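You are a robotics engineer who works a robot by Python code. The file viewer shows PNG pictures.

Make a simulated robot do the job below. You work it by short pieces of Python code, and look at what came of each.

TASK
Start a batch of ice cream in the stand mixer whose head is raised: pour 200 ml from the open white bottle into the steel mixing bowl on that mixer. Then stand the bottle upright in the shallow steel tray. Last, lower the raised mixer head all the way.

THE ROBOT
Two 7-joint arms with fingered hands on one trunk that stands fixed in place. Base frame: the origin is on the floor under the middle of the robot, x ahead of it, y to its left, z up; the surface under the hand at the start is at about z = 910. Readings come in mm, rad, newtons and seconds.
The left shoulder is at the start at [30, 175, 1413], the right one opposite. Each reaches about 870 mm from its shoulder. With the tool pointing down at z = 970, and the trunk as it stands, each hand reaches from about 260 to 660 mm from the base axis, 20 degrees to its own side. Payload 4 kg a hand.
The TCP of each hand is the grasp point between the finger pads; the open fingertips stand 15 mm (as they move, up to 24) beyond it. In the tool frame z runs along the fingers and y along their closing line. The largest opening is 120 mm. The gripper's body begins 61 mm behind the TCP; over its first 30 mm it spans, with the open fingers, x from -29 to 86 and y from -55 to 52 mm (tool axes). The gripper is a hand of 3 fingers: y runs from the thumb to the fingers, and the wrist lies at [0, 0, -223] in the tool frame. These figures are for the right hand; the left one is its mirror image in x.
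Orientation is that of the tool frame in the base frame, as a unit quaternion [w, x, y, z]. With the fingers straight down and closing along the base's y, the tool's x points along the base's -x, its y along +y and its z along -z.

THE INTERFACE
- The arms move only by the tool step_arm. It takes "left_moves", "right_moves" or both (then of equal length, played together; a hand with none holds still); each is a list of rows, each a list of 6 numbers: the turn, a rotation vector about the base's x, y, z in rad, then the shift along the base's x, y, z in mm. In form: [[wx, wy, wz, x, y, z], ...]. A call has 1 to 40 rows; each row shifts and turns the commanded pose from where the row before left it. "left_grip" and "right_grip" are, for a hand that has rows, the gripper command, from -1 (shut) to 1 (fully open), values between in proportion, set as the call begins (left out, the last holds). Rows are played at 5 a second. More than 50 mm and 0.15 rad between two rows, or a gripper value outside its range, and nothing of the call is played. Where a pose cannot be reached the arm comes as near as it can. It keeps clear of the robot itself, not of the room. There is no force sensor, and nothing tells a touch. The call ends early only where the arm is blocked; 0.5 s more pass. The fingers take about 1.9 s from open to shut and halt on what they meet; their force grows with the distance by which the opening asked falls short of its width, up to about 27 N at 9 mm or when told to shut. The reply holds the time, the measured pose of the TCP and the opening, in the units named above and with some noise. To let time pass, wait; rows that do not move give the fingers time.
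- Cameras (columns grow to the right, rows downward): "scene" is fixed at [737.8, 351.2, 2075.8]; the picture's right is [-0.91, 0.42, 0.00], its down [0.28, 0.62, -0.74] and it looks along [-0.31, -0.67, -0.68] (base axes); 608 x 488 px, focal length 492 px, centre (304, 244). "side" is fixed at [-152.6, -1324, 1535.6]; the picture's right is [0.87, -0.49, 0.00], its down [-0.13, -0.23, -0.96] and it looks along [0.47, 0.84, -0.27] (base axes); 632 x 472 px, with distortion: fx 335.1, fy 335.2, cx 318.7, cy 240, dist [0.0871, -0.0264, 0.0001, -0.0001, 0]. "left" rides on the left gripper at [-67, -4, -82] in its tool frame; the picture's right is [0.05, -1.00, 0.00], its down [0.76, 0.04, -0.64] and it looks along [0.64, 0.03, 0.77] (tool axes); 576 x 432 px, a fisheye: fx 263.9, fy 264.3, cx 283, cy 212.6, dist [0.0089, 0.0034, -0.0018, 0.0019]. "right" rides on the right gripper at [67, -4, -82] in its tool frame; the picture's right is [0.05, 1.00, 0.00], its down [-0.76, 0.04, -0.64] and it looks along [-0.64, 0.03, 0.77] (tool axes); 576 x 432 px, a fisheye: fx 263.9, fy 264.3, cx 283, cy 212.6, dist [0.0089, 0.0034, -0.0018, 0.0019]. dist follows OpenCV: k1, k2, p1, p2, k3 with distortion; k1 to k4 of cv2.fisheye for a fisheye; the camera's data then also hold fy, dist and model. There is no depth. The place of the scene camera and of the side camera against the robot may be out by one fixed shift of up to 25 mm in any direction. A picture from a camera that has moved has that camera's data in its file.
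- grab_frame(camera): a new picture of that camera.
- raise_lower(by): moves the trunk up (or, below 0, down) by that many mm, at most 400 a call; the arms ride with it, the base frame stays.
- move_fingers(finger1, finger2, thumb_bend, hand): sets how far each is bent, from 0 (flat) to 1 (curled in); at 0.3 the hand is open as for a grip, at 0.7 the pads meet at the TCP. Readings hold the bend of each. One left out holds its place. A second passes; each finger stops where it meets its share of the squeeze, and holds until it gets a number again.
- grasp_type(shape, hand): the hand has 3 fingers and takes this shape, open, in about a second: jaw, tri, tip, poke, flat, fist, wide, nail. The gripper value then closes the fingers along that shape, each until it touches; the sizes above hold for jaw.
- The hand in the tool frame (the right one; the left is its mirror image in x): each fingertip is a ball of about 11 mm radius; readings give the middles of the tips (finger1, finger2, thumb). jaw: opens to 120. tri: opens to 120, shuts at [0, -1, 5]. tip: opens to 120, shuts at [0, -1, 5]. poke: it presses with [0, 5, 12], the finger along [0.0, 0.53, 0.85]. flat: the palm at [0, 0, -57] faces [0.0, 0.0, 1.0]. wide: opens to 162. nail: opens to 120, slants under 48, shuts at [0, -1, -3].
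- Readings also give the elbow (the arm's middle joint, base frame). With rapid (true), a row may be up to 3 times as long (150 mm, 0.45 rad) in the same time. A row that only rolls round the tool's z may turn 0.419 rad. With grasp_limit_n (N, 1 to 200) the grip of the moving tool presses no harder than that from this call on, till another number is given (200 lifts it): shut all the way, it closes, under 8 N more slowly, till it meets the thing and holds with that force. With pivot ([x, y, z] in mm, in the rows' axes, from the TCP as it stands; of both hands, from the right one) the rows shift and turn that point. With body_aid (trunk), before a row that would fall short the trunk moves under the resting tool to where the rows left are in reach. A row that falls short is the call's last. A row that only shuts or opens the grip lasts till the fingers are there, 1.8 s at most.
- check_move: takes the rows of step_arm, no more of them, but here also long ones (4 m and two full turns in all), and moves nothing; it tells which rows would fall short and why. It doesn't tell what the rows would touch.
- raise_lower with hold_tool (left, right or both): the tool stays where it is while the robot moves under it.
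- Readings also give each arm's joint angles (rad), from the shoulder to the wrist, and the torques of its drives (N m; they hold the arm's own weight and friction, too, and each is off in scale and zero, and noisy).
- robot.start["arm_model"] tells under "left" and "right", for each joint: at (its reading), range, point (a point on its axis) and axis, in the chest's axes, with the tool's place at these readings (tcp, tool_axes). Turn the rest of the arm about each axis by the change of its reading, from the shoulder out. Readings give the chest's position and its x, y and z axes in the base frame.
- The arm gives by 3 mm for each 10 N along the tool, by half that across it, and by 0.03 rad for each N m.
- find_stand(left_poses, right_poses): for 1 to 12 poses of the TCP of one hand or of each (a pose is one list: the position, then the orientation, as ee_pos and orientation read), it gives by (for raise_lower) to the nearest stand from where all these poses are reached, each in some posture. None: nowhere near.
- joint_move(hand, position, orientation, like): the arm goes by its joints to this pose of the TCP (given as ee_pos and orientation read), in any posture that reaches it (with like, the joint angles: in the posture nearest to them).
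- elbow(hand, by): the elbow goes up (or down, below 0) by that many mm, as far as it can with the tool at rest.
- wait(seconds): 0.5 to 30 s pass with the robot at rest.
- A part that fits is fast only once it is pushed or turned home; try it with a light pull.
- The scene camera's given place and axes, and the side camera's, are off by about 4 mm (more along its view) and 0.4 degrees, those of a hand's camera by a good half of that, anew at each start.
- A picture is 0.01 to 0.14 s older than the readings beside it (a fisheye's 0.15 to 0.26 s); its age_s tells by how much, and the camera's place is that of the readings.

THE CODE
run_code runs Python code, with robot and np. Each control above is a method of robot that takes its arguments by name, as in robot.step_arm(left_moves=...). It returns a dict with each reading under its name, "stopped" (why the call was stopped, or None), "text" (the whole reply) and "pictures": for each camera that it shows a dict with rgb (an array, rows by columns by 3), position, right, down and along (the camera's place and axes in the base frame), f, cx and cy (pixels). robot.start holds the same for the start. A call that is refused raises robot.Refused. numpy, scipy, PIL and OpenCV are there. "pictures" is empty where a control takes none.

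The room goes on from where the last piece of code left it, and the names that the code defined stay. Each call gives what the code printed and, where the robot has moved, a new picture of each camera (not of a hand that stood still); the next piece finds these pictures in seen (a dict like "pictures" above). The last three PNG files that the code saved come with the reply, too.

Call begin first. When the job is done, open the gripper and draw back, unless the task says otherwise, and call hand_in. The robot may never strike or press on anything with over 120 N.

Request:
begin()

```text
The code runs in /workdir/runs/start0.
clock: 0.0
left_ee_pos: [305.9, -48.7, 1673.8]
left_orientation: [0.0, -0.001, 1.0, 0.0]
left_gripper_width: 119.9
left_shape: jaw
left_bend: [0.3, 0.3, 0.3]
left_fingertips: [[-14.7, 71.3, 5.0], [15.4, 70.5, 4.8], [-0.3, -71.8, 3.0]]
left_joint angles: [-1.216, 0.459, -0.499, 0.96, -0.047, 2.011, 2.292]
left_joint torques: [-1.57, -8.31, -0.91, -6.92, 0.11, -0.02, -0.05]
left_elbow: [108.9, 120.7, 1733.8]
right_ee_pos: [254.2, -280.2, 1674.3]
right_orientation: [0.0, 0.0, 1.0, 0.0]
right_gripper_width: 120.1
right_shape: jaw
right_bend: [0.3, 0.3, 0.3]
right_fingertips: [[15.3, 70.2, 5.3], [-15.0, 69.5, 5.6], [-0.7, -72.0, 2.6]]
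right_joint angles: [0.41, -0.243, 0.476, 1.354, -0.264, 2.011, -1.63]
right_joint torques: [-1.21, -4.62, 1.56, -5.1, 0.01, 0.02, 0.01]
right_elbow: [-13.4, -253.1, 1737.2]
trunk travel left (down, up): [-475.0, 65.0]
chest position: [0.7, -1.2, 1412.3]
chest axes: [[1.0, -0.0002, -0.0002], [0.0002, 1.0, 0.0], [0.0002, 0.0, 1.0]]
at 0 s; pictures: scene, right, left, side
```

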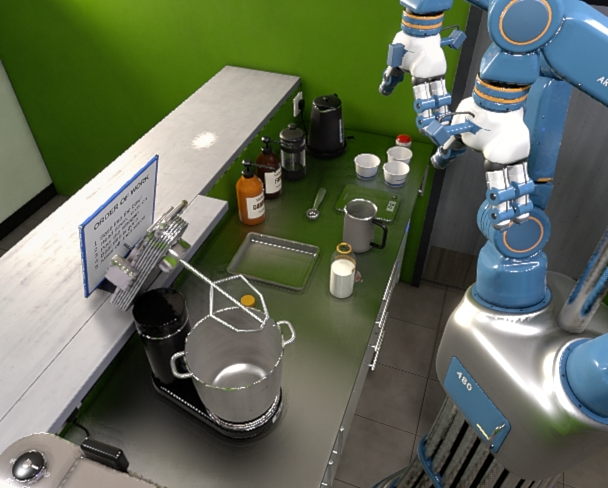

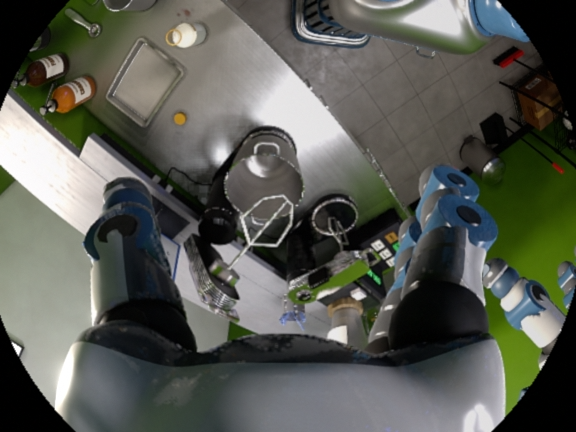

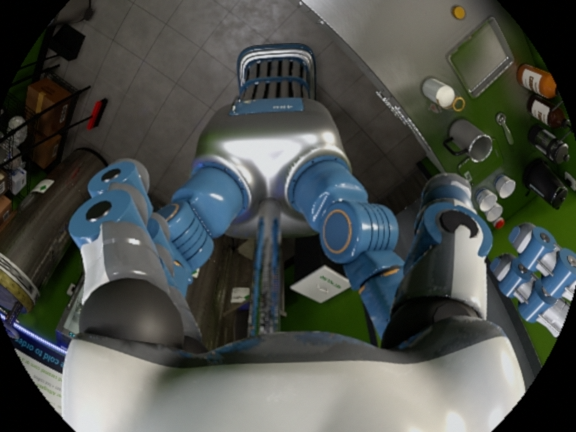

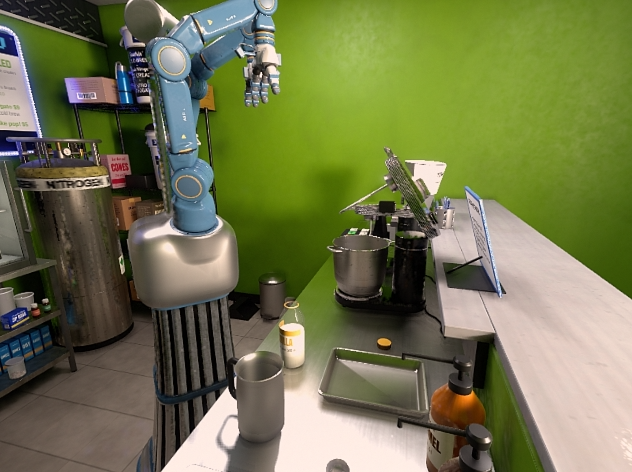

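```python
import numpy as np, cv2, json
from PIL import Image
st=robot.start
print(st.keys())
for k,v in st.items():
    if k not in ('pictures',): print(k, v if k!='text' else '')
for c,p in st['pictures'].items():
    print(c,{k:(v if k!='rgb' else v.shape) for k,v in p.items()})
def crop(p,box,s,name):
    im=Image.fromarray(p['rgb'] if isinstance(p,dict) else p).crop(box)
    im=im.resize((int(im.width*s),int(im.height*s)),Image.LANCZOS); im.save(name)
P0=st['pictures']
crop(P0['scene'],(60,130,360,460),3.4,'a.png')
crop(P0['side'],(210,130,520,472),3.3,'b.png')
crop(P0['scene'],(220,90,440,320),4.5,'c.png')
```

```text
dict_keys(['stopped', 'text', 'clock', 'left_ee_pos', 'left_orientation', 'left_gripper_width', 'left_shape', 'left_bend', 'left_fingertips', 'left_joint angles', 'left_joint torques', 'left_elbow', 'right_ee_pos', 'right_orientation', 'right_gripper_width', 'right_shape', 'right_bend', 'right_fingertips', 'right_joint angles', 'right_joint torques', 'right_elbow', 'trunk travel left (down, up)', 'chest position', 'chest axes', 'pictures', 'arm_model'])
stopped None
text 
clock 0.0
left_ee_pos [305.9, -48.7, 1673.8]
left_orientation [0.0, -0.001, 1.0, 0.0]
left_gripper_width 119.9
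left_shape jaw
left_bend [0.3, 0.3, 0.3]
left_fingertips [[-14.7, 71.3, 5.0], [15.4, 70.5, 4.8], [-0.3, -71.8, 3.0]]
left_joint angles [-1.216, 0.459, -0.499, 0.96, -0.047, 2.011, 2.292]
left_joint torques [-1.57, -8.31, -0.91, -6.92, 0.11, -0.02, -0.05]
left_elbow [108.9, 120.7, 1733.8]
right_ee_pos [254.2, -280.2, 1674.3]
right_orientation [0.0, 0.0, 1.0, 0.0]
right_gripper_width 120.1
right_shape jaw
right_bend [0.3, 0.3, 0.3]
right_fingertips [[15.3, 70.2, 5.3], [-15.0, 69.5, 5.6], [-0.7, -72.0, 2.6]]
right_joint angles [0.41, -0.243, 0.476, 1.354, -0.264, 2.011, -1.63]
right_joint torques [-1.21, -4.62, 1.56, -5.1, 0.01, 0.02, 0.01]
right_elbow [-13.4, -253.1, 1737.2]
trunk travel left (down, up) [-475.0, 65.0]
chest position [0.7, -1.2, 1412.3]
chest axes [[1.0, -0.0002, -0.0002], [0.0002, 1.0, 0.0], [0.0002, 0.0, 1.0]]
arm_model {'left': {'at': [-1.21702, 0.45972, -0.49969, 0.96011, -0.04712, 2.00992, 2.29179], 'range': [[-2.25147, 2.25147], [-1.46608, 2.05949], [-2.56563, 2.56563], [0.03491, 2.56563], [-2.86234, 2.86234], [-2.00713, 2.00713], [-3.00197, 3.00197]], 'point': [[29.8, 120.2, -150.1], [29.7, 175.0, 0.2], [45.1, 166.7, 98.5], [106.8, 123.0, 321.8], [163.2, 75.7, 396.2], [305.2, -49.1, 485.1], [305.2, -49.1, 415.1]], 'axis': [[-0.0002, 0.3429, 0.9394], [0.9381, 0.3255, -0.1186], [-0.1535, 0.0836, -0.9846], [0.6746, 0.737, -0.0426], [-0.6796, 0.5974, -0.4257], [0.6602, 0.7511, 0.0], [-0.0005, 0.0004, 1.0]], 'slides': [False, False, False, False, False, False, False], 'tcp': [305.3, -49.2, 262.5], 'tool_axes': [[-1.0, 0.0002, -0.0005], [0.0002, 1.0, -0.0004], [0.0005, -0.0004, -1.0]]}, 'right': {'at': [0.40945, -0.24347, 0.47578, 1.3542, -0.26424, 2.00992, -1.62979], 'range': [[-2.25147, 2.25147], [-1.46608, 2.05949], [-2.56563, 2.56563], [0.03491, 2.56563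], [-2.86234, 2.86234], [-2.00713, 2.00713], [-3.00197, 3.00197]], 'point': [[29.8, -120.1, -150.1], [29.7, -175.0, 0.2], [7.6, -199.2, 94.5], [-8.9, -255.8, 322.8], [64.6, -269.5, 396.0], [253.4, -280.7, 484.9], [253.4, -280.7, 414.9]], 'axis': [[0.0002, 0.3429, -0.9394], [0.398, 0.8617, 0.3146], [-0.2213, -0.2426, 0.9446], [-0.054, 0.9701, 0.2366], [0.9034, -0.0534, 0.4254], [0.0589, 0.9983, 0.0002], [0.0003, 0.0002, -1.0]], 'slides': [False, False, False, False, False, False, False], 'tcp': [253.4, -280.7, 262.3], 'tool_axes': [[-1.0, 0.0, -0.0003], [0.0, 1.0, 0.0002], [0.0003, 0.0002, -1.0]]}}
scene {'position': array([ 737.8,  351.2, 2075.8]), 'right': array([-0.9097,  0.4153,  0.    ]), 'down': array([ 0.2812,  0.6159, -0.7359]), 'along': array([-0.3056, -0.6695, -0.6771]), 'f': 492.3, 'cx': 304.0, 'cy': 244.0, 'age_s': 0.116, 'rgb': (488, 608, 3)}
right {'position': array([ 186.6, -283.2, 1758. ]), 'right': array([-5.490e-02,  9.984e-01,  4.000e-04]), 'down': array([0.7634, 0.0417, 0.6445]), 'along': array([ 0.6435,  0.0357, -0.7646]), 'f': 263.9, 'cx': 283.0, 'cy': 212.6, 'fy': 264.3, 'dist': array([ 0.0089,  0.0034, -0.0018,  0.0019]), 'model': 'fisheye', 'age_s': 0.223, 'rgb': (432, 576, 3)}
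left {'position': array([ 374.2,  -51.3, 1757.7]), 'right': array([-0.0547, -0.9985, -0.0012]), 'down': array([-0.7643,  0.0412,  0.6435]), 'along': array([-0.6425,  0.0361, -0.7654]), 'f': 263.9, 'cx': 283.0, 'cy': 212.6, 'fy': 264.3, 'dist': array([ 0.0089,  0.0034, -0.0018,  0.0019]), 'model': 'fisheye', 'age_s': 0.171, 'rgb': (432, 576, 3)}
side {'position': array([ -152.6, -1324. ,  1535.6]), 'right': array([ 0.873 , -0.4878,  0.    ]), 'down': array([-0.1307, -0.2338, -0.9635]), 'along': array([ 0.47  ,  0.8411, -0.2678]), 'f': 335.1, 'cx': 318.7, 'cy': 240.0, 'fy': 335.2, 'dist': array([ 0.0871, -0.0264,  0.0001, -0.0001,  0.    ]), 'model': 'radial', 'age_s': 0.125, 'rgb': (472, 632, 3)}
at 0 s; pictures: a.png, b.png, c.png
```

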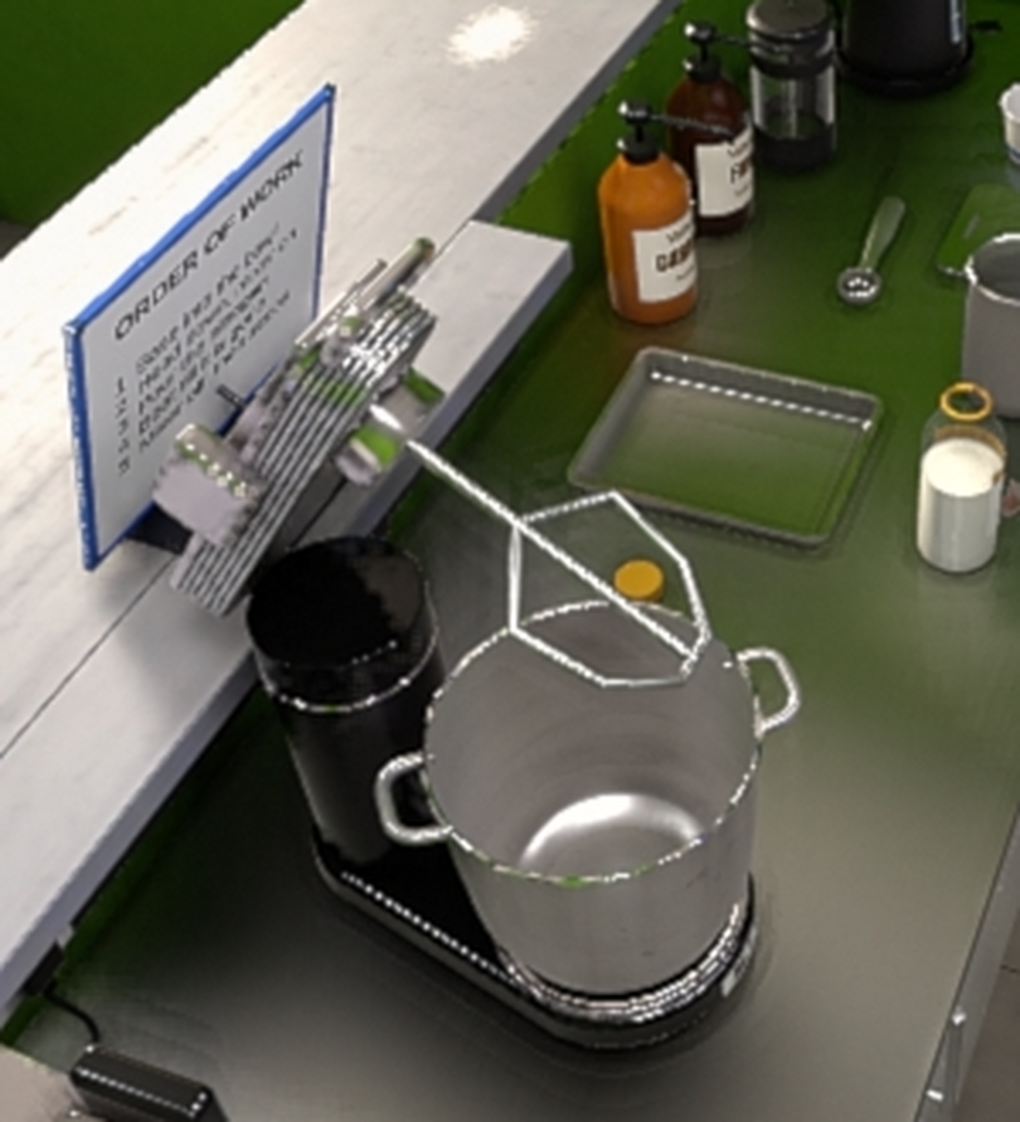

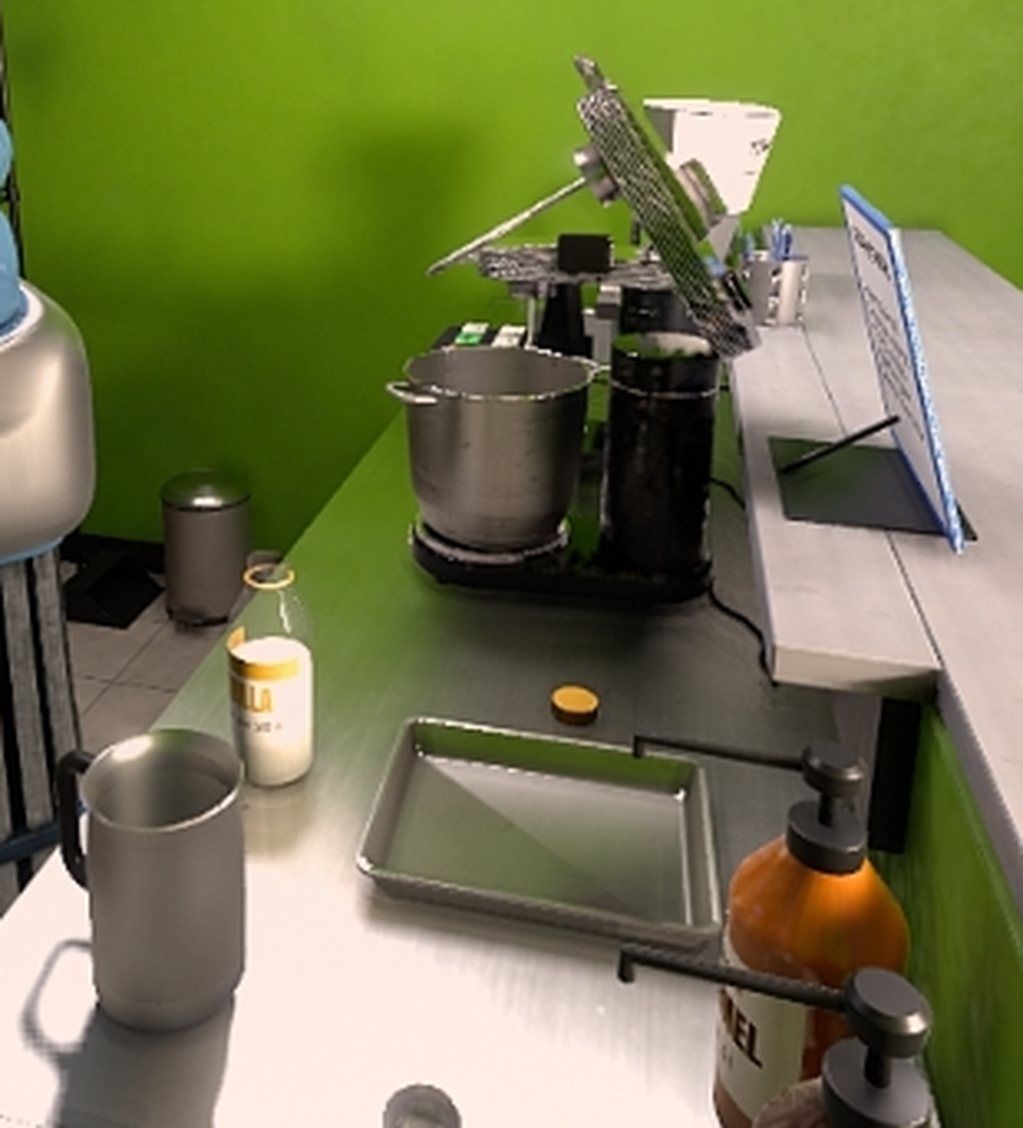

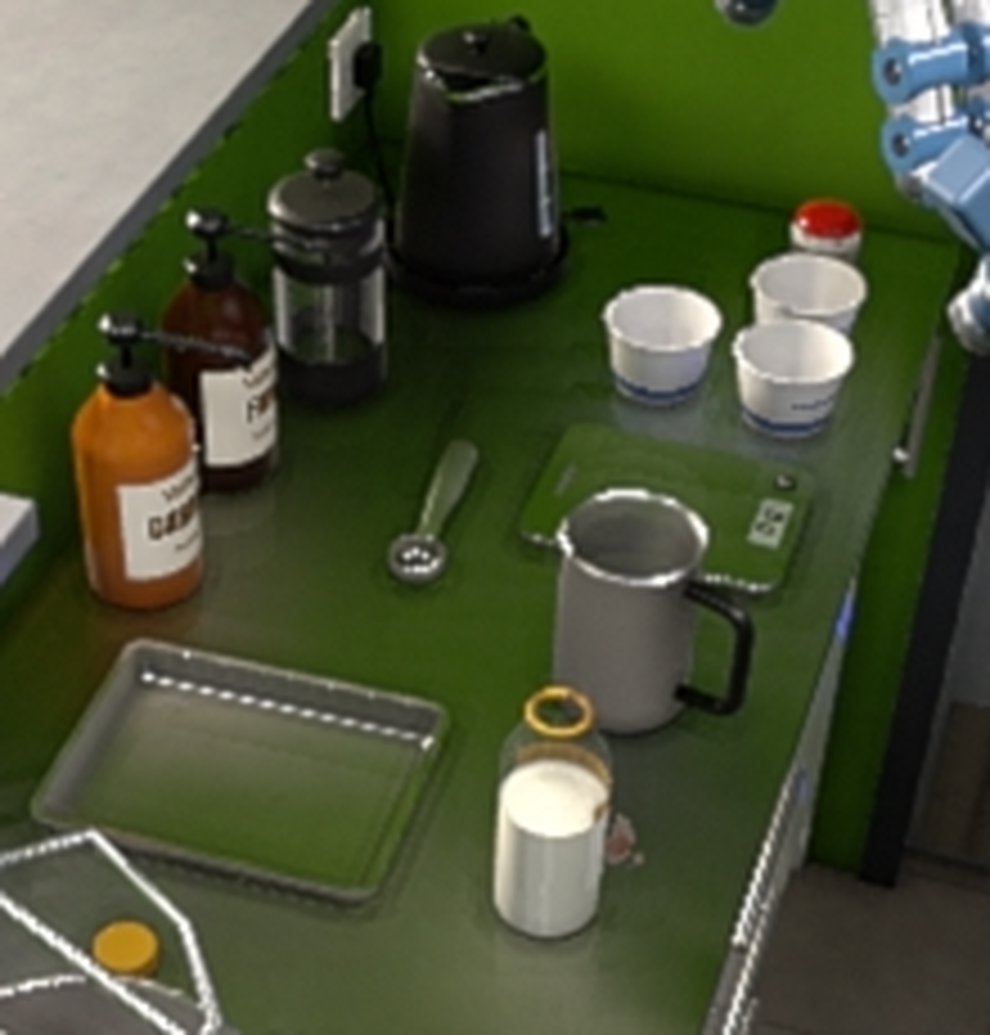

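```python
from scipy.spatial.transform import Rotation as Rot
from scipy.optimize import least_squares
np.set_printoptions(precision=3,suppress=True,linewidth=160)
def Kd(p):
    K=np.array([[p['f'],0,p['cx']],[0,p.get('fy',p['f']),p['cy']],[0,0,1.]])
    return K,np.array(p.get('dist',np.zeros(5)),float)
def Rc(p): return np.array([p['right'],p['down'],p['along']],float)
def ray(p,uv):
    K,d=Kd(p); uv=np.array(uv,float).reshape(-1,1,2)
    if p.get('model')=='fisheye':
        x=(uv[:,0,0]-K[0,2])/K[0,0]; y=(uv[:,0,1]-K[1,2])/K[1,1]
        td=np.hypot(x,y); t=td.copy()
        for i in range(20):
            t=td/(1+d[0]*t**2+d[1]*t**4+d[2]*t**6+d[3]*t**8)
        s=np.sin(t)/np.maximum(td,1e-9)
        v=np.c_[x*s,y*s,np.cos(t)]
    else:
        n=cv2.undistortPoints(uv,K,d)[:,0,:]; v=np.c_[n,np.ones(len(n))]
    v=v@Rc(p); v/=np.linalg.norm(v,axis=1)[:,None]
    return v[0] if len(v)==1 else v
def proj(p,X):
    X=np.array(X,float); one=X.ndim==1; X=X.reshape(-1,3)
    K,d=Kd(p); c=(X-p['position'])@Rc(p).T
    if p.get('model')=='fisheye':
        r=np.hypot(c[:,0],c[:,1]); t=np.arctan2(r,c[:,2])
        td=t*(1+d[0]*t**2+d[1]*t**4+d[2]*t**6+d[3]*t**8)
        x=c[:,0]/np.maximum(r,1e-9)*td; y=c[:,1]/np.maximum(r,1e-9)*td
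    else:
        x=c[:,0]/c[:,2]; y=c[:,1]/c[:,2]; r2=x*x+y*y
        k=1+d[0]*r2+d[1]*r2**2+d[4]*r2**3
        x,y=x*k+2*d[2]*x*y+d[3]*(r2+2*x*x), y*k+d[2]*(r2+2*y*y)+2*d[3]*x*y
    uv=np.c_[K[0,0]*x+K[0,2],K[1,1]*y+K[1,2]]
    return uv[0] if one else uv
def onz(p,uv,z):
    v=ray(p,uv); o=p['position']
    if v.ndim==1: return o+v*(z-o[2])/v[2]
    return o+v*((z-o[2])/v[:,2])[:,None]
def tri(obs):
    A=np.zeros((3,3));b=np.zeros(3)
    for p,uv in obs:
        v=ray(p,uv);M=np.eye(3)-np.outer(v,v);A+=M;b+=M@p['position']
    X=np.linalg.solve(A,b)
    return X,[np.round(proj(p,X)-np.array(uv),1).tolist() for p,uv in obs]
def zoom(p,box,s,name,grid=10,pts=None,lines=None,gain=1.0,gamma=1.0):
    rgb=p['rgb'] if isinstance(p,dict) else p
    x0,y0,x1,y1=box
    im=np.array(Image.fromarray(rgb).crop(box).resize((int((x1-x0)*s),int((y1-y0)*s)),Image.BICUBIC)).astype(float)
    im=(np.clip(im*gain/255,0,1)**gamma*255).astype(np.uint8).copy()
    T=lambda u,v:(int(round((u-x0+.5)*s-.5)),int(round((v-y0+.5)*s-.5)))
    if grid:
        for u in range((x0//grid+1)*grid,x1,grid):
            a=T(u,y0)[0]; cv2.line(im,(a,0),(a,8),(255,255,0),1)
            if u%(2*grid)==0: cv2.putText(im,str(u),(a-12,20),0,0.4,(255,255,0),1)
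        for v in range((y0//grid+1)*grid,y1,grid):
            a=T(x0,v)[1]; cv2.line(im,(0,a),(8,a),(255,255,0),1)
            if v%(2*grid)==0: cv2.putText(im,str(v),(10,a+4),0,0.4,(255,255,0),1)
        for u in range((x0//(2*grid)+1)*2*grid,x1,2*grid):
            for v in range((y0//(2*grid)+1)*2*grid,y1,2*grid):
                cv2.circle(im,T(u,v),1,(0,255,255),-1)
    if pts is not None:
        for q in pts: cv2.circle(im,T(*q),2,(255,0,0),-1)
    if lines is not None:
        for L in lines:
            for a,b in zip(L[:-1],L[1:]): cv2.line(im,T(*a),T(*b),(255,0,0),1,cv2.LINE_AA)
    if name: Image.fromarray(im).save(name)
    return im
S=P0['scene'];D=P0['side'];R0=P0['right'];L0=P0['left']
print('cap',tri([(S,(247.7,300.5)),(D,(384,341.5)),(R0,(179.5,118.5)),(L0,(459,12))]))
print('mouth',tri([(S,(344,247.5)),(D,(291.5,304.5)),(R0,(172,37)),(L0,(459.5,104))]))
print('beater tip',tri([(S,(264,324.5)),(D,(340,212))]))
zoom(R0,(90,0,330,330),3.3,'a.png')
zoom(L0,(400,0,576,230),4.5,'b.png')
```

```text
cap (array([ 481.287, -608.977,  944.863]), [[1.5, -0.6], [0.2, 0.8], [1.0, 0.2], [1.0, -1.0]])
mouth (array([ 201.572, -541.694, 1110.395]), [[0.7, -0.1], [1.2, 0.2], [1.5, -0.7], [1.0, 0.2]])
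beater tip (array([ 552.327, -239.685, 1290.922]), [[1.6, 0.3], [0.9, -0.2]])
at 0 s; pictures: a.png, b.png
```

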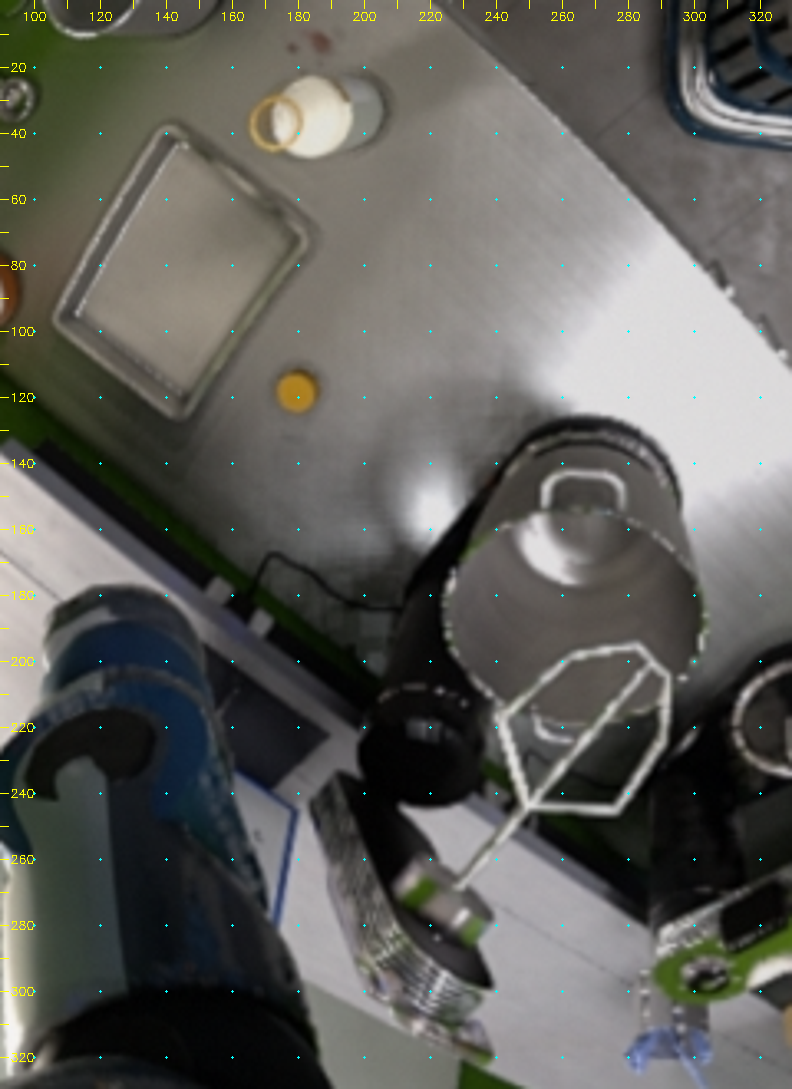

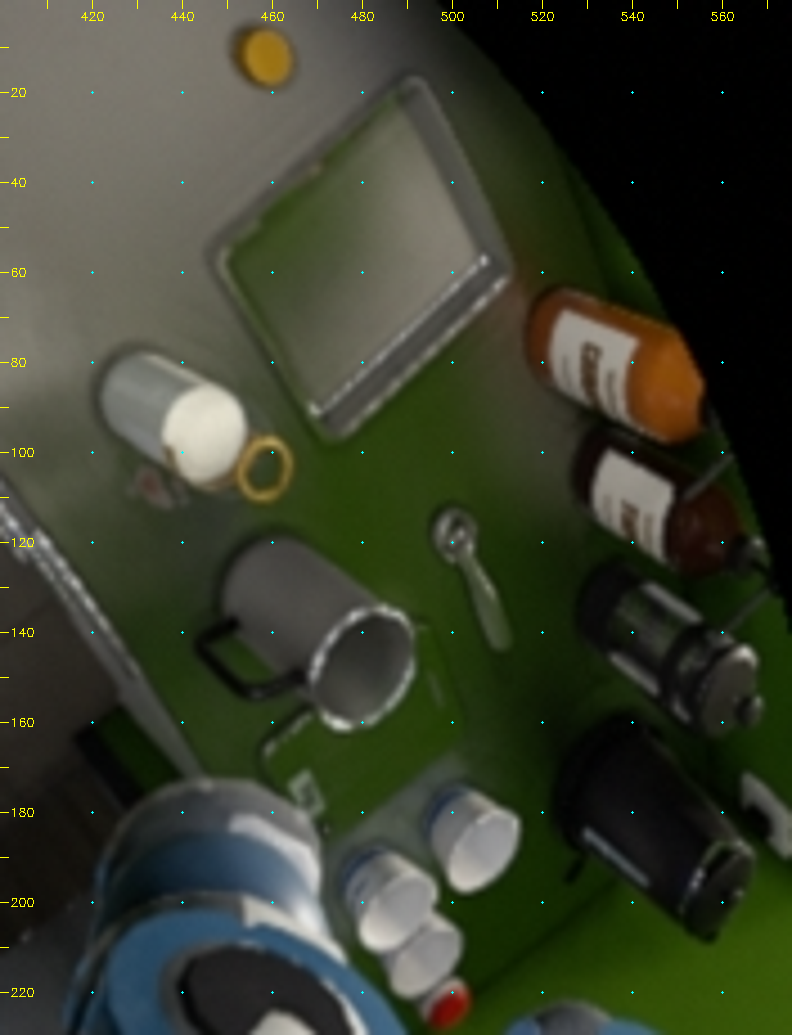

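```python
zoom(S,(90,180,310,450),4.2,'a.png')
zoom(D,(315,135,465,325),6,'b.png')
zoom(R0,(180,115,400,345),4.8,'c.png',gamma=0.8)
```

```text
at 0 s; pictures: a.png, b.png, c.png
```

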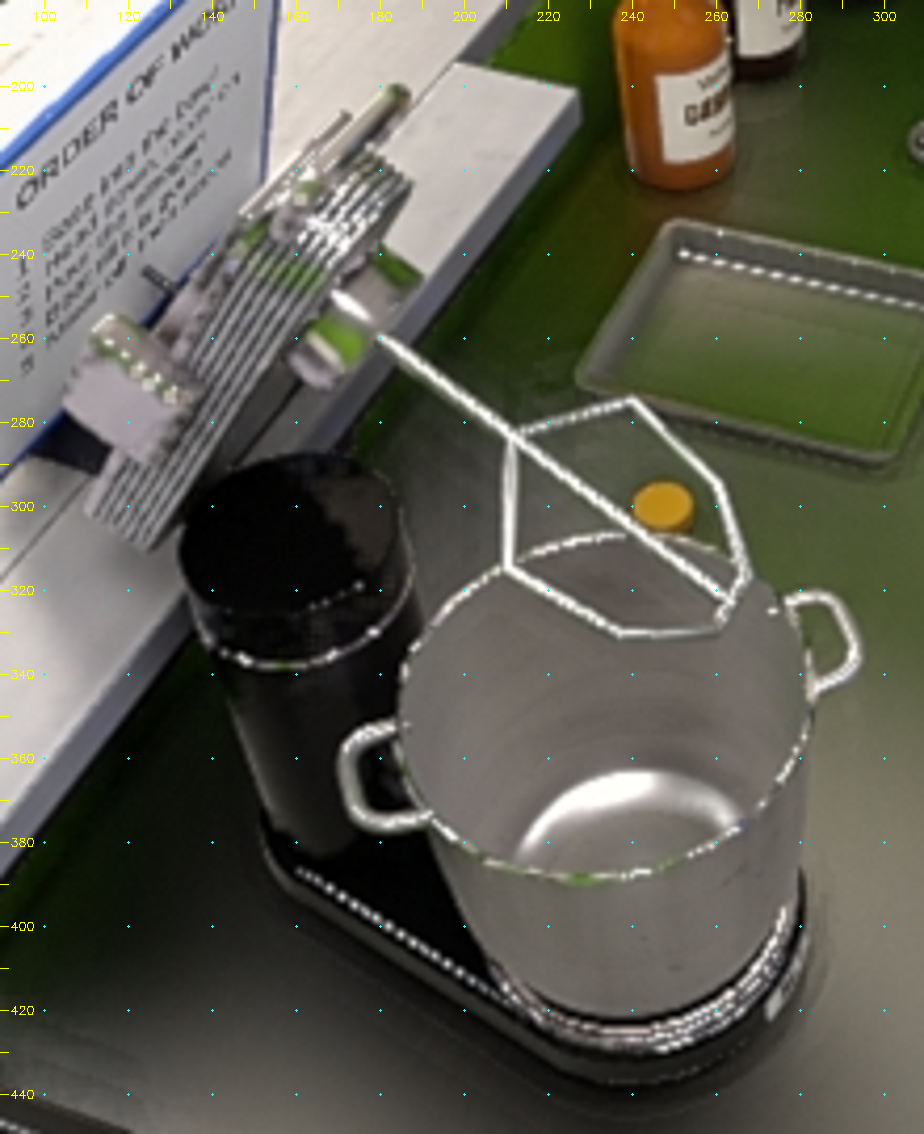

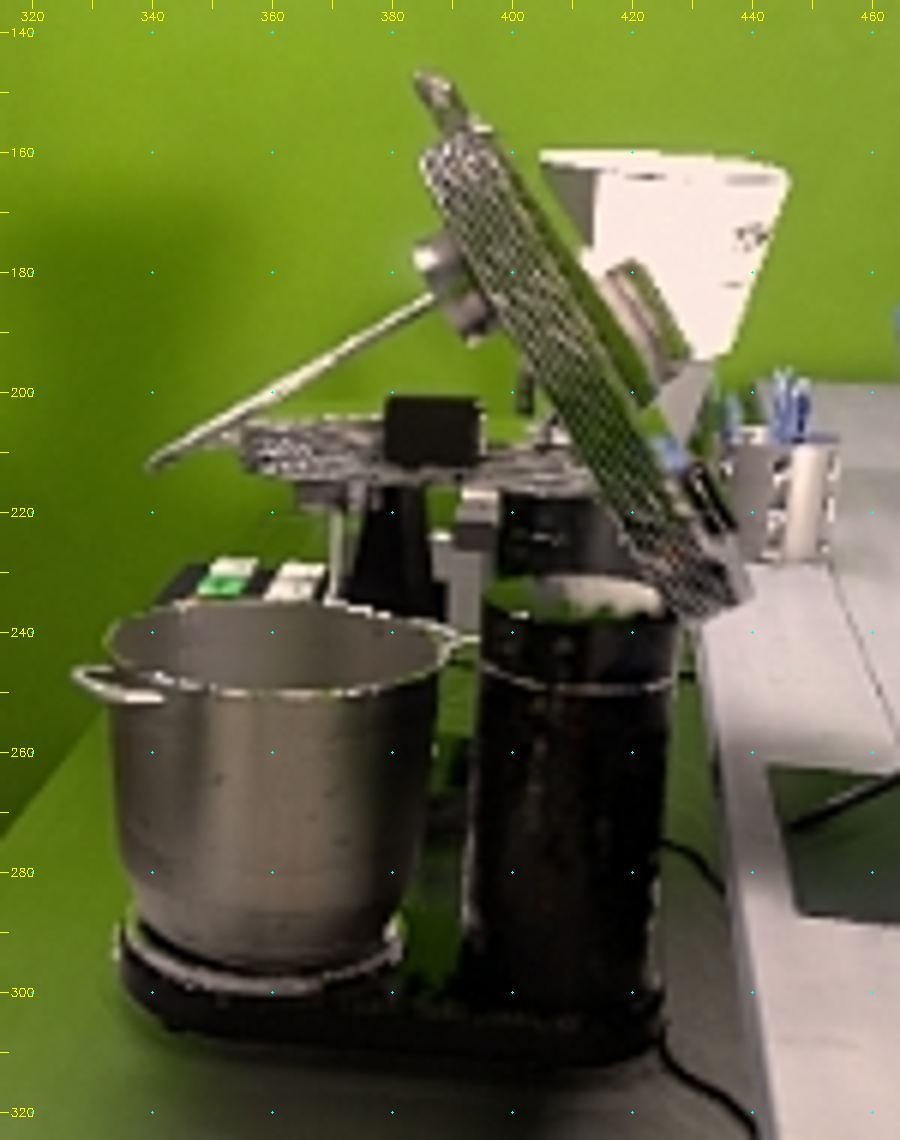

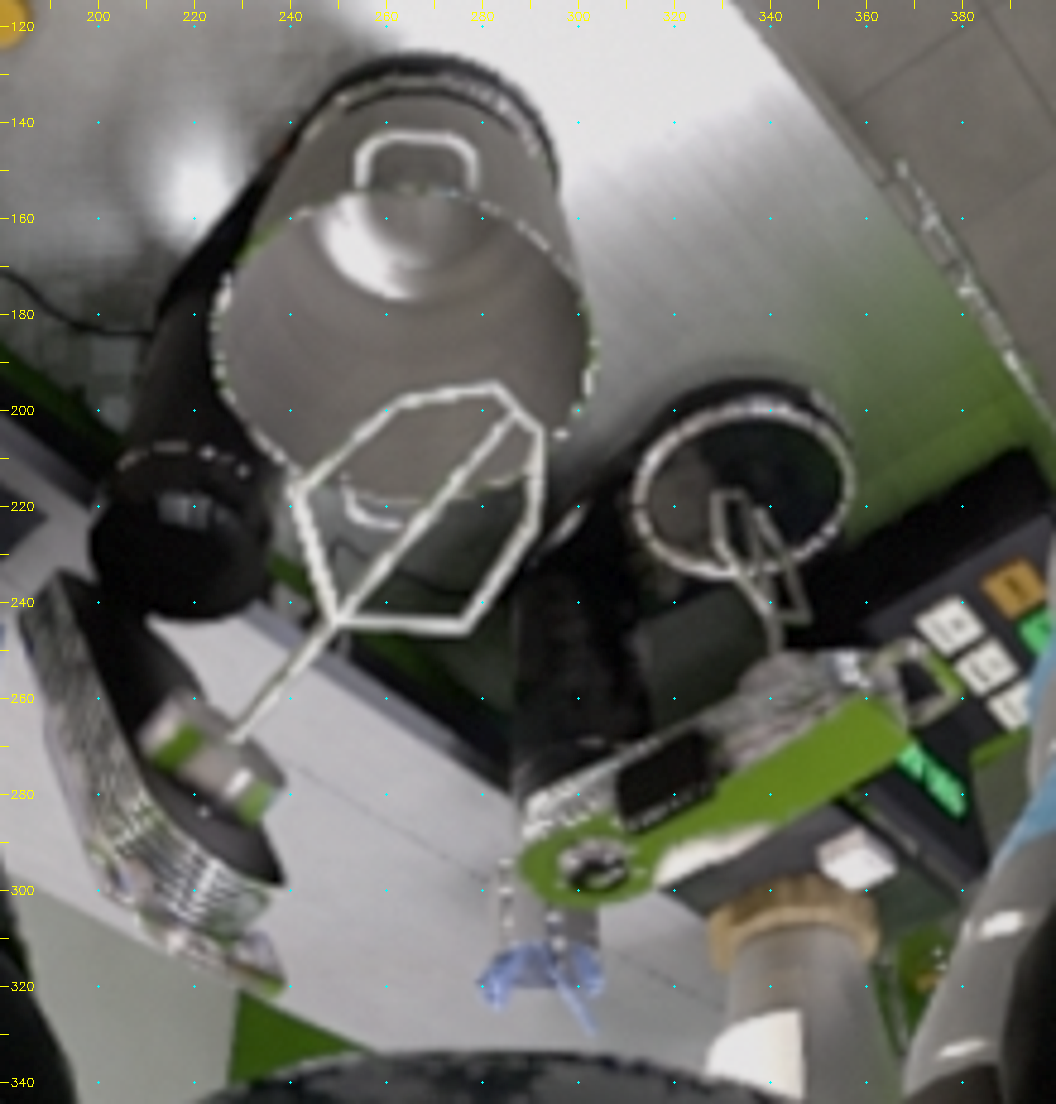

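```python
print('handle tip',tri([(S,(185,202)),(D,(385,147))]))
print('beater junction',tri([(S,(211.5,283.5)),(R0,(250,244))]))
print('beater tip',tri([(S,(264,323)),(R0,(287.5,199.5)),(D,(340,212))]))
print('shaft top',tri([(S,(180,259.5)),(R0,(228,268.5)),(D,(386,184))]))
for a,b in [((240,275),(241.5,217.5)),((260.5,294.5),(262.5,198.5)),((267.5,316),(282.5,195)),((260.5,329),(292,204.5)),((237.5,330),(291,223.5)),((210.5,314.5),(276.5,246))]:
    print(tri([(S,a),(R0,b)]))
def circ(c,r,n=200,ax=None):
    t=np.linspace(0,2*np.pi,n)
    if ax is None: e1,e2=np.array([1,0,0.]),np.array([0,1,0.])
    else:
        ax=np.array(ax,float)/np.linalg.norm(ax); e1=np.cross(ax,[0.3,0.5,0.81]);e1/=np.linalg.norm(e1);e2=np.cross(ax,e1)
    return np.array(c)+r*(np.outer(np.cos(t),e1)+np.outer(np.sin(t),e2))
def dpoly(P,q):
    a=P[:-1];b=P[1:];d=b-a;t=np.clip(((q-a)*d).sum(1)/np.maximum((d*d).sum(1),1e-12),0,1)
    return np.linalg.norm(a+t[:,None]*d-q,axis=1).min()
def fitcirc(obs,x0):
    def f(x):
        return [dpoly(proj(p,circ(x[:3],x[3])),np.array(q,float)) for p,pts in obs for q in pts]
    r=least_squares(f,x0); return r.x,np.round(r.fun,1)
rimobs=[(S,[(184.5,346),(187,335),(200,320),(225,308),(250,307.5),(274,325),(282.5,347),(276,367),(265,376.5),(240,387.5),(228,389),(205,384.5),(192,373)]),
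(D,[(333,241),(340,236.5),(360,235),(380,237.5),(390,241),(380,248.5),(362,250),(345,249)]),
(R0,[(224.5,185),(227,173),(243,159),(265,154),(288,161),(302,178),(303,190),(297,205),(275,218),(255,218),(235,207)])]
print(fitcirc(rimobs,[570,-300,1200,100]))
for pt in [(228,271),(249,232),(321,247),(303,290.5)]: print('tray',onz(S,pt,950))
for pt in [(141.5,37.5),(184,71),(144,126),(106,96)]: print('tray',onz(R0,pt,950))
```

```text
handle tip (array([ 640.553, -375.865, 1532.336]), [[0.2, 0.1], [0.1, -0.1]])
beater junction (array([ 627.023, -334.587, 1351.174]), [[0.4, 0.4], [-0.4, 0.3]])
beater tip (array([ 547.076, -249.518, 1288.329]), [[2.4, -1.8], [1.6, 1.5], [1.1, 1.0]])
shaft top (array([ 663.857, -376.247, 1400.899]), [[4.4, -1.3], [2.0, 2.1], [2.1, 1.0]])
(array([ 563.48 , -352.15 , 1332.525]), [[0.0, 0.0], [-0.0, 0.0]])
(array([ 535.016, -309.511, 1300.817]), [[0.5, 0.4], [-0.4, 0.4]])
(array([ 537.688, -265.671, 1281.004]), [[0.4, 0.3], [-0.4, 0.3]])
(array([ 563.01 , -241.672, 1280.695]), [[0.1, 0.1], [-0.1, 0.1]])
(array([ 607.846, -242.548, 1298.701]), [[0.9, 0.7], [-0.7, 0.6]])
(array([ 649.437, -273.902, 1333.251]), [[0.5, 0.4], [-0.4, 0.3]])
(array([ 607.117, -309.327, 1170.498,  109.742]), array([0.1, 0.9, 0. , 0.3, 0.3, 3.4, 0.7, 1.2, 0.3, 0.5, 0.9, 1.5, 0.1, 1.6, 2.3, 1.7, 1.5, 2. , 2.8, 2.4, 1.2, 0.8, 1.9, 1.2, 1.4, 0.9, 0.6, 2.1, 2.6, 2.2,
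       1.6, 1.3]))
tray [ 502.835 -746.942  950.   ]
tray [ 377.731 -897.141  950.   ]
tray [ 183.972 -724.753  950.   ]
tray [ 319.827 -571.88   950.   ]
tray [ 194.475 -714.212  950.   ]
tray [ 318.757 -578.659  950.   ]
tray [ 499.592 -750.707  950.   ]
tray [ 373.501 -886.524  950.   ]
at 0 s; pictures: none, as the robot has not moved
```

```python
AM=st['arm_model']
last=dict(st)
def q2R(q): return Rot.from_quat([q[1],q[2],q[3],q[0]]).as_matrix()
def R2q(R):
    q=Rot.from_matrix(R).as_quat(); return [float(q[3]),float(q[0]),float(q[1]),float(q[2])]
def rv(v): return Rot.from_rotvec(np.array(v,float)).as_matrix()
def fk(h,q,chest=None):
    m=AM[h]; c=np.array(last['chest position'] if chest is None else chest)
    R=np.eye(3);t=np.zeros(3);pts=[];axs=[]
    for i in range(7):
        p=np.array(m['point'][i]);a=np.array(m['axis'][i]);a=a/np.linalg.norm(a)
        pts.append(R@p+t+c);axs.append(R@a)
        Ri=rv(a*(q[i]-m['at'][i])); t=R@(p-Ri@p)+t; R=R@Ri
    return R@np.array(m['tcp'])+t+c, R@np.array(m['tool_axes']).T, np.array(pts),np.array(axs)
def ik(h,p,R,q0,chest=None,w=0.5):
    rg=np.array(AM[h]['range']);q0=np.clip(q0,rg[:,0]+1e-3,rg[:,1]-1e-3)
    def f(q):
        P,Rm,_,_=fk(h,q,chest)
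        return np.r_[P-p,200*Rot.from_matrix(Rm@R.T).as_rotvec(),w*(q-q0)]
    r=least_squares(f,q0,bounds=(rg[:,0],rg[:,1])); return r.x,np.linalg.norm(r.fun[:6])
def pose(h,r=None):
    r=r or last; return np.array(r[h+'_ee_pos'],float),q2R(r[h+'_orientation'])
def Rside(az,pitch=0,roll=0):
    # tool z toward azimuth az (deg), pitched down by pitch; tool x up; then roll about tool z
    a=np.radians(az);p=np.radians(pitch)
    z=np.array([np.cos(a)*np.cos(p),np.sin(a)*np.cos(p),-np.sin(p)])
    x=np.array([np.cos(a)*np.sin(p),np.sin(a)*np.sin(p),np.cos(p)])
    R=np.c_[x,np.cross(z,x),z]
    return R@rv([0,0,np.radians(roll)])
cmd={h:pose(h) for h in('left','right')}
def mkrows(p0,R0_,p1,R1,mm=30,rad=0.1,n=None):
    w=Rot.from_matrix(R1@R0_.T).as_rotvec();d=np.array(p1,float)-p0
    if n is None: n=max(1,int(np.ceil(max(np.linalg.norm(d)/mm,np.linalg.norm(w)/rad))))
    return [[float(x) for x in np.r_[w/n,d/n]] for i in range(n)]
def upd(r):
    global last
    last={**last,**r}; return r
def show(h,r=None):
    r=r or last
    print('t',r['clock'],h,'pos',r[h+'_ee_pos'],'q',r[h+'_orientation'],'w',r[h+'_gripper_width'],'bend',r[h+'_bend'],'\n   joints',r[h+'_joint angles'],'elbow',r[h+'_elbow'],'chest',r['chest position'][2],'stopped',r['stopped'])
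print(fk('right',st['right_joint angles'])[:3])
for nm,p,R in [('grasp az-90',[201,-541,1000],Rside(-90)),('grasp az-65',[201,-541,1000],Rside(-65)),('grasp az-47',[201,-541,1000],Rside(-47)),('pour',[480,-430,1235],Rside(-47,0,-90)),('tray',[345,-733,1005],Rside(-60))]:
    print(nm,robot.find_stand(right_poses=[list(map(float,p))+R2q(R)])['text'])
```

```text
(array([ 253.998, -281.922, 1674.515]), array([[-1.   , -0.   , -0.001],
       [-0.   ,  1.   ,  0.001],
       [ 0.001,  0.001, -1.   ]]), array([[  30.5  , -121.3  , 1262.2  ],
       [  30.4  , -176.2  , 1412.5  ],
       [   8.347, -200.409, 1506.809],
       [  -8.039, -257.038, 1735.11 ],
       [  65.484, -270.765, 1808.282],
       [ 254.312, -282.017, 1897.115],
       [ 254.213, -281.987, 1827.115]]))
grasp az-90 by: 0.0
grasp az-65 by: 0.0
grasp az-47 by: 0.0
pour by: 0.0
tray by: -100.0
at 0 s; pictures: scene, side
```

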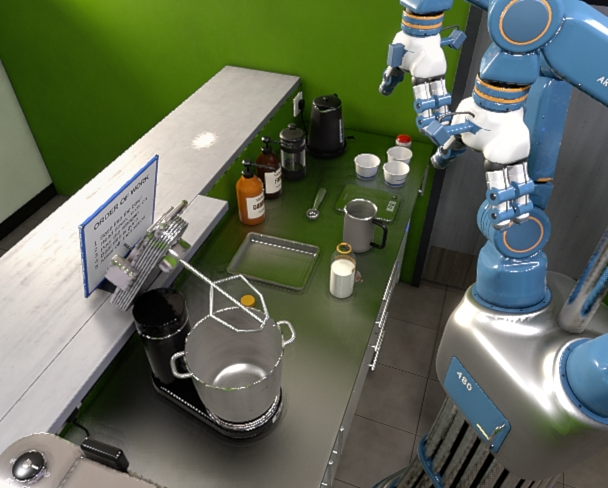

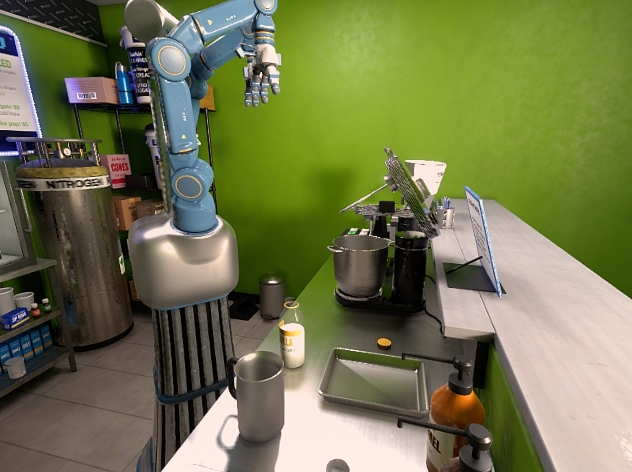

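```python
for pt in [(432,150),(380,300),(325,480)]: print('edge',onz(S,pt,915))
for pt in [(225,2),(290,75),(335,130),(398,200)]: print('edge',onz(R0,pt,915))
print('jug top',tri([(S,(360.5,209)),(D,(259,366)),(L0,(480,148))]))
print('scale disp',tri([(S,(391,206)),(L0,(467.5,176))]))
for pt in [(347,183),(402,193),(393,222),(335,209)]: print('scale',onz(S,pt,930))
rng=np.random.default_rng(0)
def postures(h,p,R,chest=None,n=30):
    rg=np.array(AM[h]['range']);out=[]
    for i in range(n):
        q0=rng.uniform(rg[:,0],rg[:,1])*0.7
        q,e=ik(h,np.array(p,float),R,q0,chest,w=0.3)
        if e<1:
            m=np.minimum(q-rg[:,0],rg[:,1]-q).min()
            out.append((m,q,fk(h,q,chest)[2][3]))
    out.sort(key=lambda a:-a[0]); return out
for nm,p,R in [('grasp',[201,-541,1000],Rside(-47)),('pre',[480,-430,1200],Rside(-47,0,0)),('pour',[480,-430,1235],Rside(-47,0,-90))]:
    print(nm)
    for m,q,e in postures('right',p,R,chest=[0.7,-1.2,1312])[:10]: print('  %.2f'%m,q,e.round())
```

```text
edge [ -551.135 -1117.943   915.   ]
edge [ 106.066 -465.572  915.   ]
edge [501.552 -50.657 915.   ]
edge [ 109.816 -455.32   915.   ]
edge [ 339.451 -252.74   915.   ]
edge [517.168 -86.162 915.   ]
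edge [798.999 243.283 915.   ]
jug top (array([  48.055, -706.615, 1075.013]), [[1.5, 1.4], [1.6, 0.0], [1.3, 0.5]])
scale disp (array([-112.713, -762.886,  996.828]), [[1.2, 0.8], [1.1, -0.4]])
scale [  -83.346 -1036.357   930.   ]
scale [-245.829 -889.504  930.   ]
scale [-120.599 -754.99   930.   ]
scale [  35.636 -908.954  930.   ]
grasp
  0.34 [ 1.884  1.273  0.354  2.135 -1.015 -1.672  0.932] [ -59. -495. 1265.]
  0.30 [ 1.949  1.299  0.415  2.135 -1.052 -1.61   0.895] [ -78. -489. 1260.]
  0.30 [ 1.84   1.259  0.313  2.135 -0.99  -1.711  0.958] [ -46. -499. 1268.]
  0.25 [ 2.004  1.324  0.466  2.135  2.06   1.555 -2.276] [ -94. -482. 1254.]
  0.20 [ 2.053  1.349  0.511  2.135  2.033  1.504 -2.303] [-108. -474. 1249.]
  0.20 [ 2.055  1.35   0.513  2.135  2.032  1.502 -2.304] [-108. -474. 1248.]
  0.15 [ 1.666  1.22   0.149  2.135 -0.88  -1.857  1.068] [   5. -508. 1277.]
  0.11 [ 1.61   1.214  0.096  2.135  2.3    1.9   -2.035] [  21. -509. 1279.]
  0.05 [ 1.535  1.209  0.025  2.135 -0.786 -1.955  1.162] [  43. -509. 1280.]
  0.02 [ 0.314  2.039 -1.073  2.135 -2.25   1.843 -0.299] [ 296. -232. 1116.]
pre
  0.28 [ 0.365  0.723 -0.033  2.289  0.395 -1.696  1.296] [ 261. -338. 1494.]
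  0.28 [ 0.342  0.724 -0.058  2.289  0.403 -1.69   1.311] [ 263. -333. 1495.]
  0.28 [ 0.323  0.725 -0.08   2.289  0.41  -1.684  1.324] [ 264. -330. 1496.]
  0.28 [-0.331  0.973 -0.826  2.289  0.615 -1.394  1.827] [ 312. -169. 1493.]
  0.28 [-0.34   0.981 -0.837  2.289  0.618 -1.387  1.837] [ 313. -166. 1492.]
  0.28 [-0.381  1.022 -0.889  2.289  0.63  -1.354  1.885] [ 315. -150. 1486.]
  0.28 [-0.46   1.117 -0.99   2.289  0.65  -1.279  1.988] [ 320. -117. 1470.]
  0.28 [-0.537  1.239 -1.096  2.289  0.664 -1.188  2.114] [ 322.  -80. 1446.]
  0.28 [-0.58   1.326 -1.161  2.289  0.667 -1.124  2.202] [ 322.  -57. 1427.]
  0.28 [-0.647  1.506 -1.276  2.289  0.653 -0.998  2.388] [ 317.  -17. 1382.]
pour
  0.24 [ 0.509  0.617  0.167  2.326  0.377 -1.672 -0.414] [ 227. -359. 1513.]
  0.24 [ 0.926  0.73   0.643  2.326  0.229 -1.762 -0.704] [ 194. -425. 1465.]
  0.24 [ 0.329  0.611 -0.035  2.326  0.423 -1.629 -0.312] [ 238. -331. 1524.]
  0.24 [ 0.299  0.611 -0.068  2.326  0.431 -1.621 -0.296] [ 240. -326. 1526.]
  0.24 [ 0.218  0.617 -0.158  2.326  0.45  -1.6   -0.25 ] [ 245. -313. 1530.]
  0.24 [ 0.089  0.634 -0.303  2.326  0.479 -1.563 -0.177] [ 253. -290. 1534.]
  0.24 [ 0.067  0.639 -0.328  2.326  0.484 -1.556 -0.164] [ 255. -286. 1535.]
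  0.24 [-0.078  0.678 -0.494  2.326  0.517 -1.507 -0.073] [ 264. -257. 1538.]
  0.24 [-0.153  0.706 -0.581  2.326  0.533 -1.477 -0.021] [ 269. -240. 1538.]
  0.24 [-0.215  0.735 -0.654  2.326  0.547 -1.45   0.025] [ 274. -225. 1537.]
at 0 s; pictures: none, as the robot has not moved
```

```python
def go(h,p=None,R=None,mm=30,rad=0.1,grip=None,n=None,check=True,quiet=False,**kw):
    p0,R0_=cmd[h]
    p=p0 if p is None else np.array(p,float); R=R0_ if R is None else R
    rows=mkrows(p0,R0_,p,R,mm,rad,n)
    assert len(rows)<=40,len(rows)
    if check:
        c=robot.check_move(**{h+'_moves':rows})
        globals()['lastcheck']=c
        if 'short' in c['text'].lower() and 'no row' not in c['text'].lower() and 'none' not in c['text'].lower():
            print('CHECK:',c['text']); raise RuntimeError('would fall short')
    a={h+'_moves':rows}
    if grip is not None: a[h+'_grip']=grip
    r=upd(robot.step_arm(**a,**kw))
    pm,Rm=pose(h)
    e=np.linalg.norm(pm-p);ea=np.linalg.norm(Rot.from_matrix(Rm@R.T).as_rotvec())
    cmd[h]=(p,R)
    if r['stopped'] or e>8 or ea>0.06:
        print('!! off by',e,ea,r['stopped']); print(r['text']); raise RuntimeError('off')
    if not quiet: show(h); print('   err',np.round(pm-p,1),round(ea,4))
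    return r
def Rdown(az): return Rside(az,90)
print(Rdown(0))
rows=mkrows(*cmd['right'],[250,-460,1400],Rdown(-60))
print(robot.check_move(right_moves=rows))
```

```text
[[ 1.  0.  0.]
 [ 0. -1.  0.]
 [ 0.  0. -1.]]
{'stopped': None, 'text': 'right hand would fall short: row 18, 19, 20, 21 (row 18: joint 6, 7 at its end (1 is at the shoulder); short by 4.0 mm and 0.035 rad; another posture of the arm reaches the last pose; with body_aid the robot looks for a place from which the rows are in reach)\nright fingertips at the last pose, as now bent (base frame): [[196.0, -509.0, 1395.0], [181.0, -483.0, 1395.0], [312.0, -425.0, 1397.0]]', 'right hand would fall short': 'row 18, 19, 20, 21 (row 18: joint 6, 7 at its end (1 is at the shoulder); short by 4.0 mm and 0.035 rad; another posture of the arm reaches the last pose; with body_aid the robot looks for a place from which the rows are in reach)', 'right fingertips at the last pose, as now bent (base frame)': [[196.0, -509.0, 1395.0], [181.0, -483.0, 1395.0], [312.0, -425.0, 1397.0]], 'pictures': {}}
at 0 s; pictures: scene, side
```

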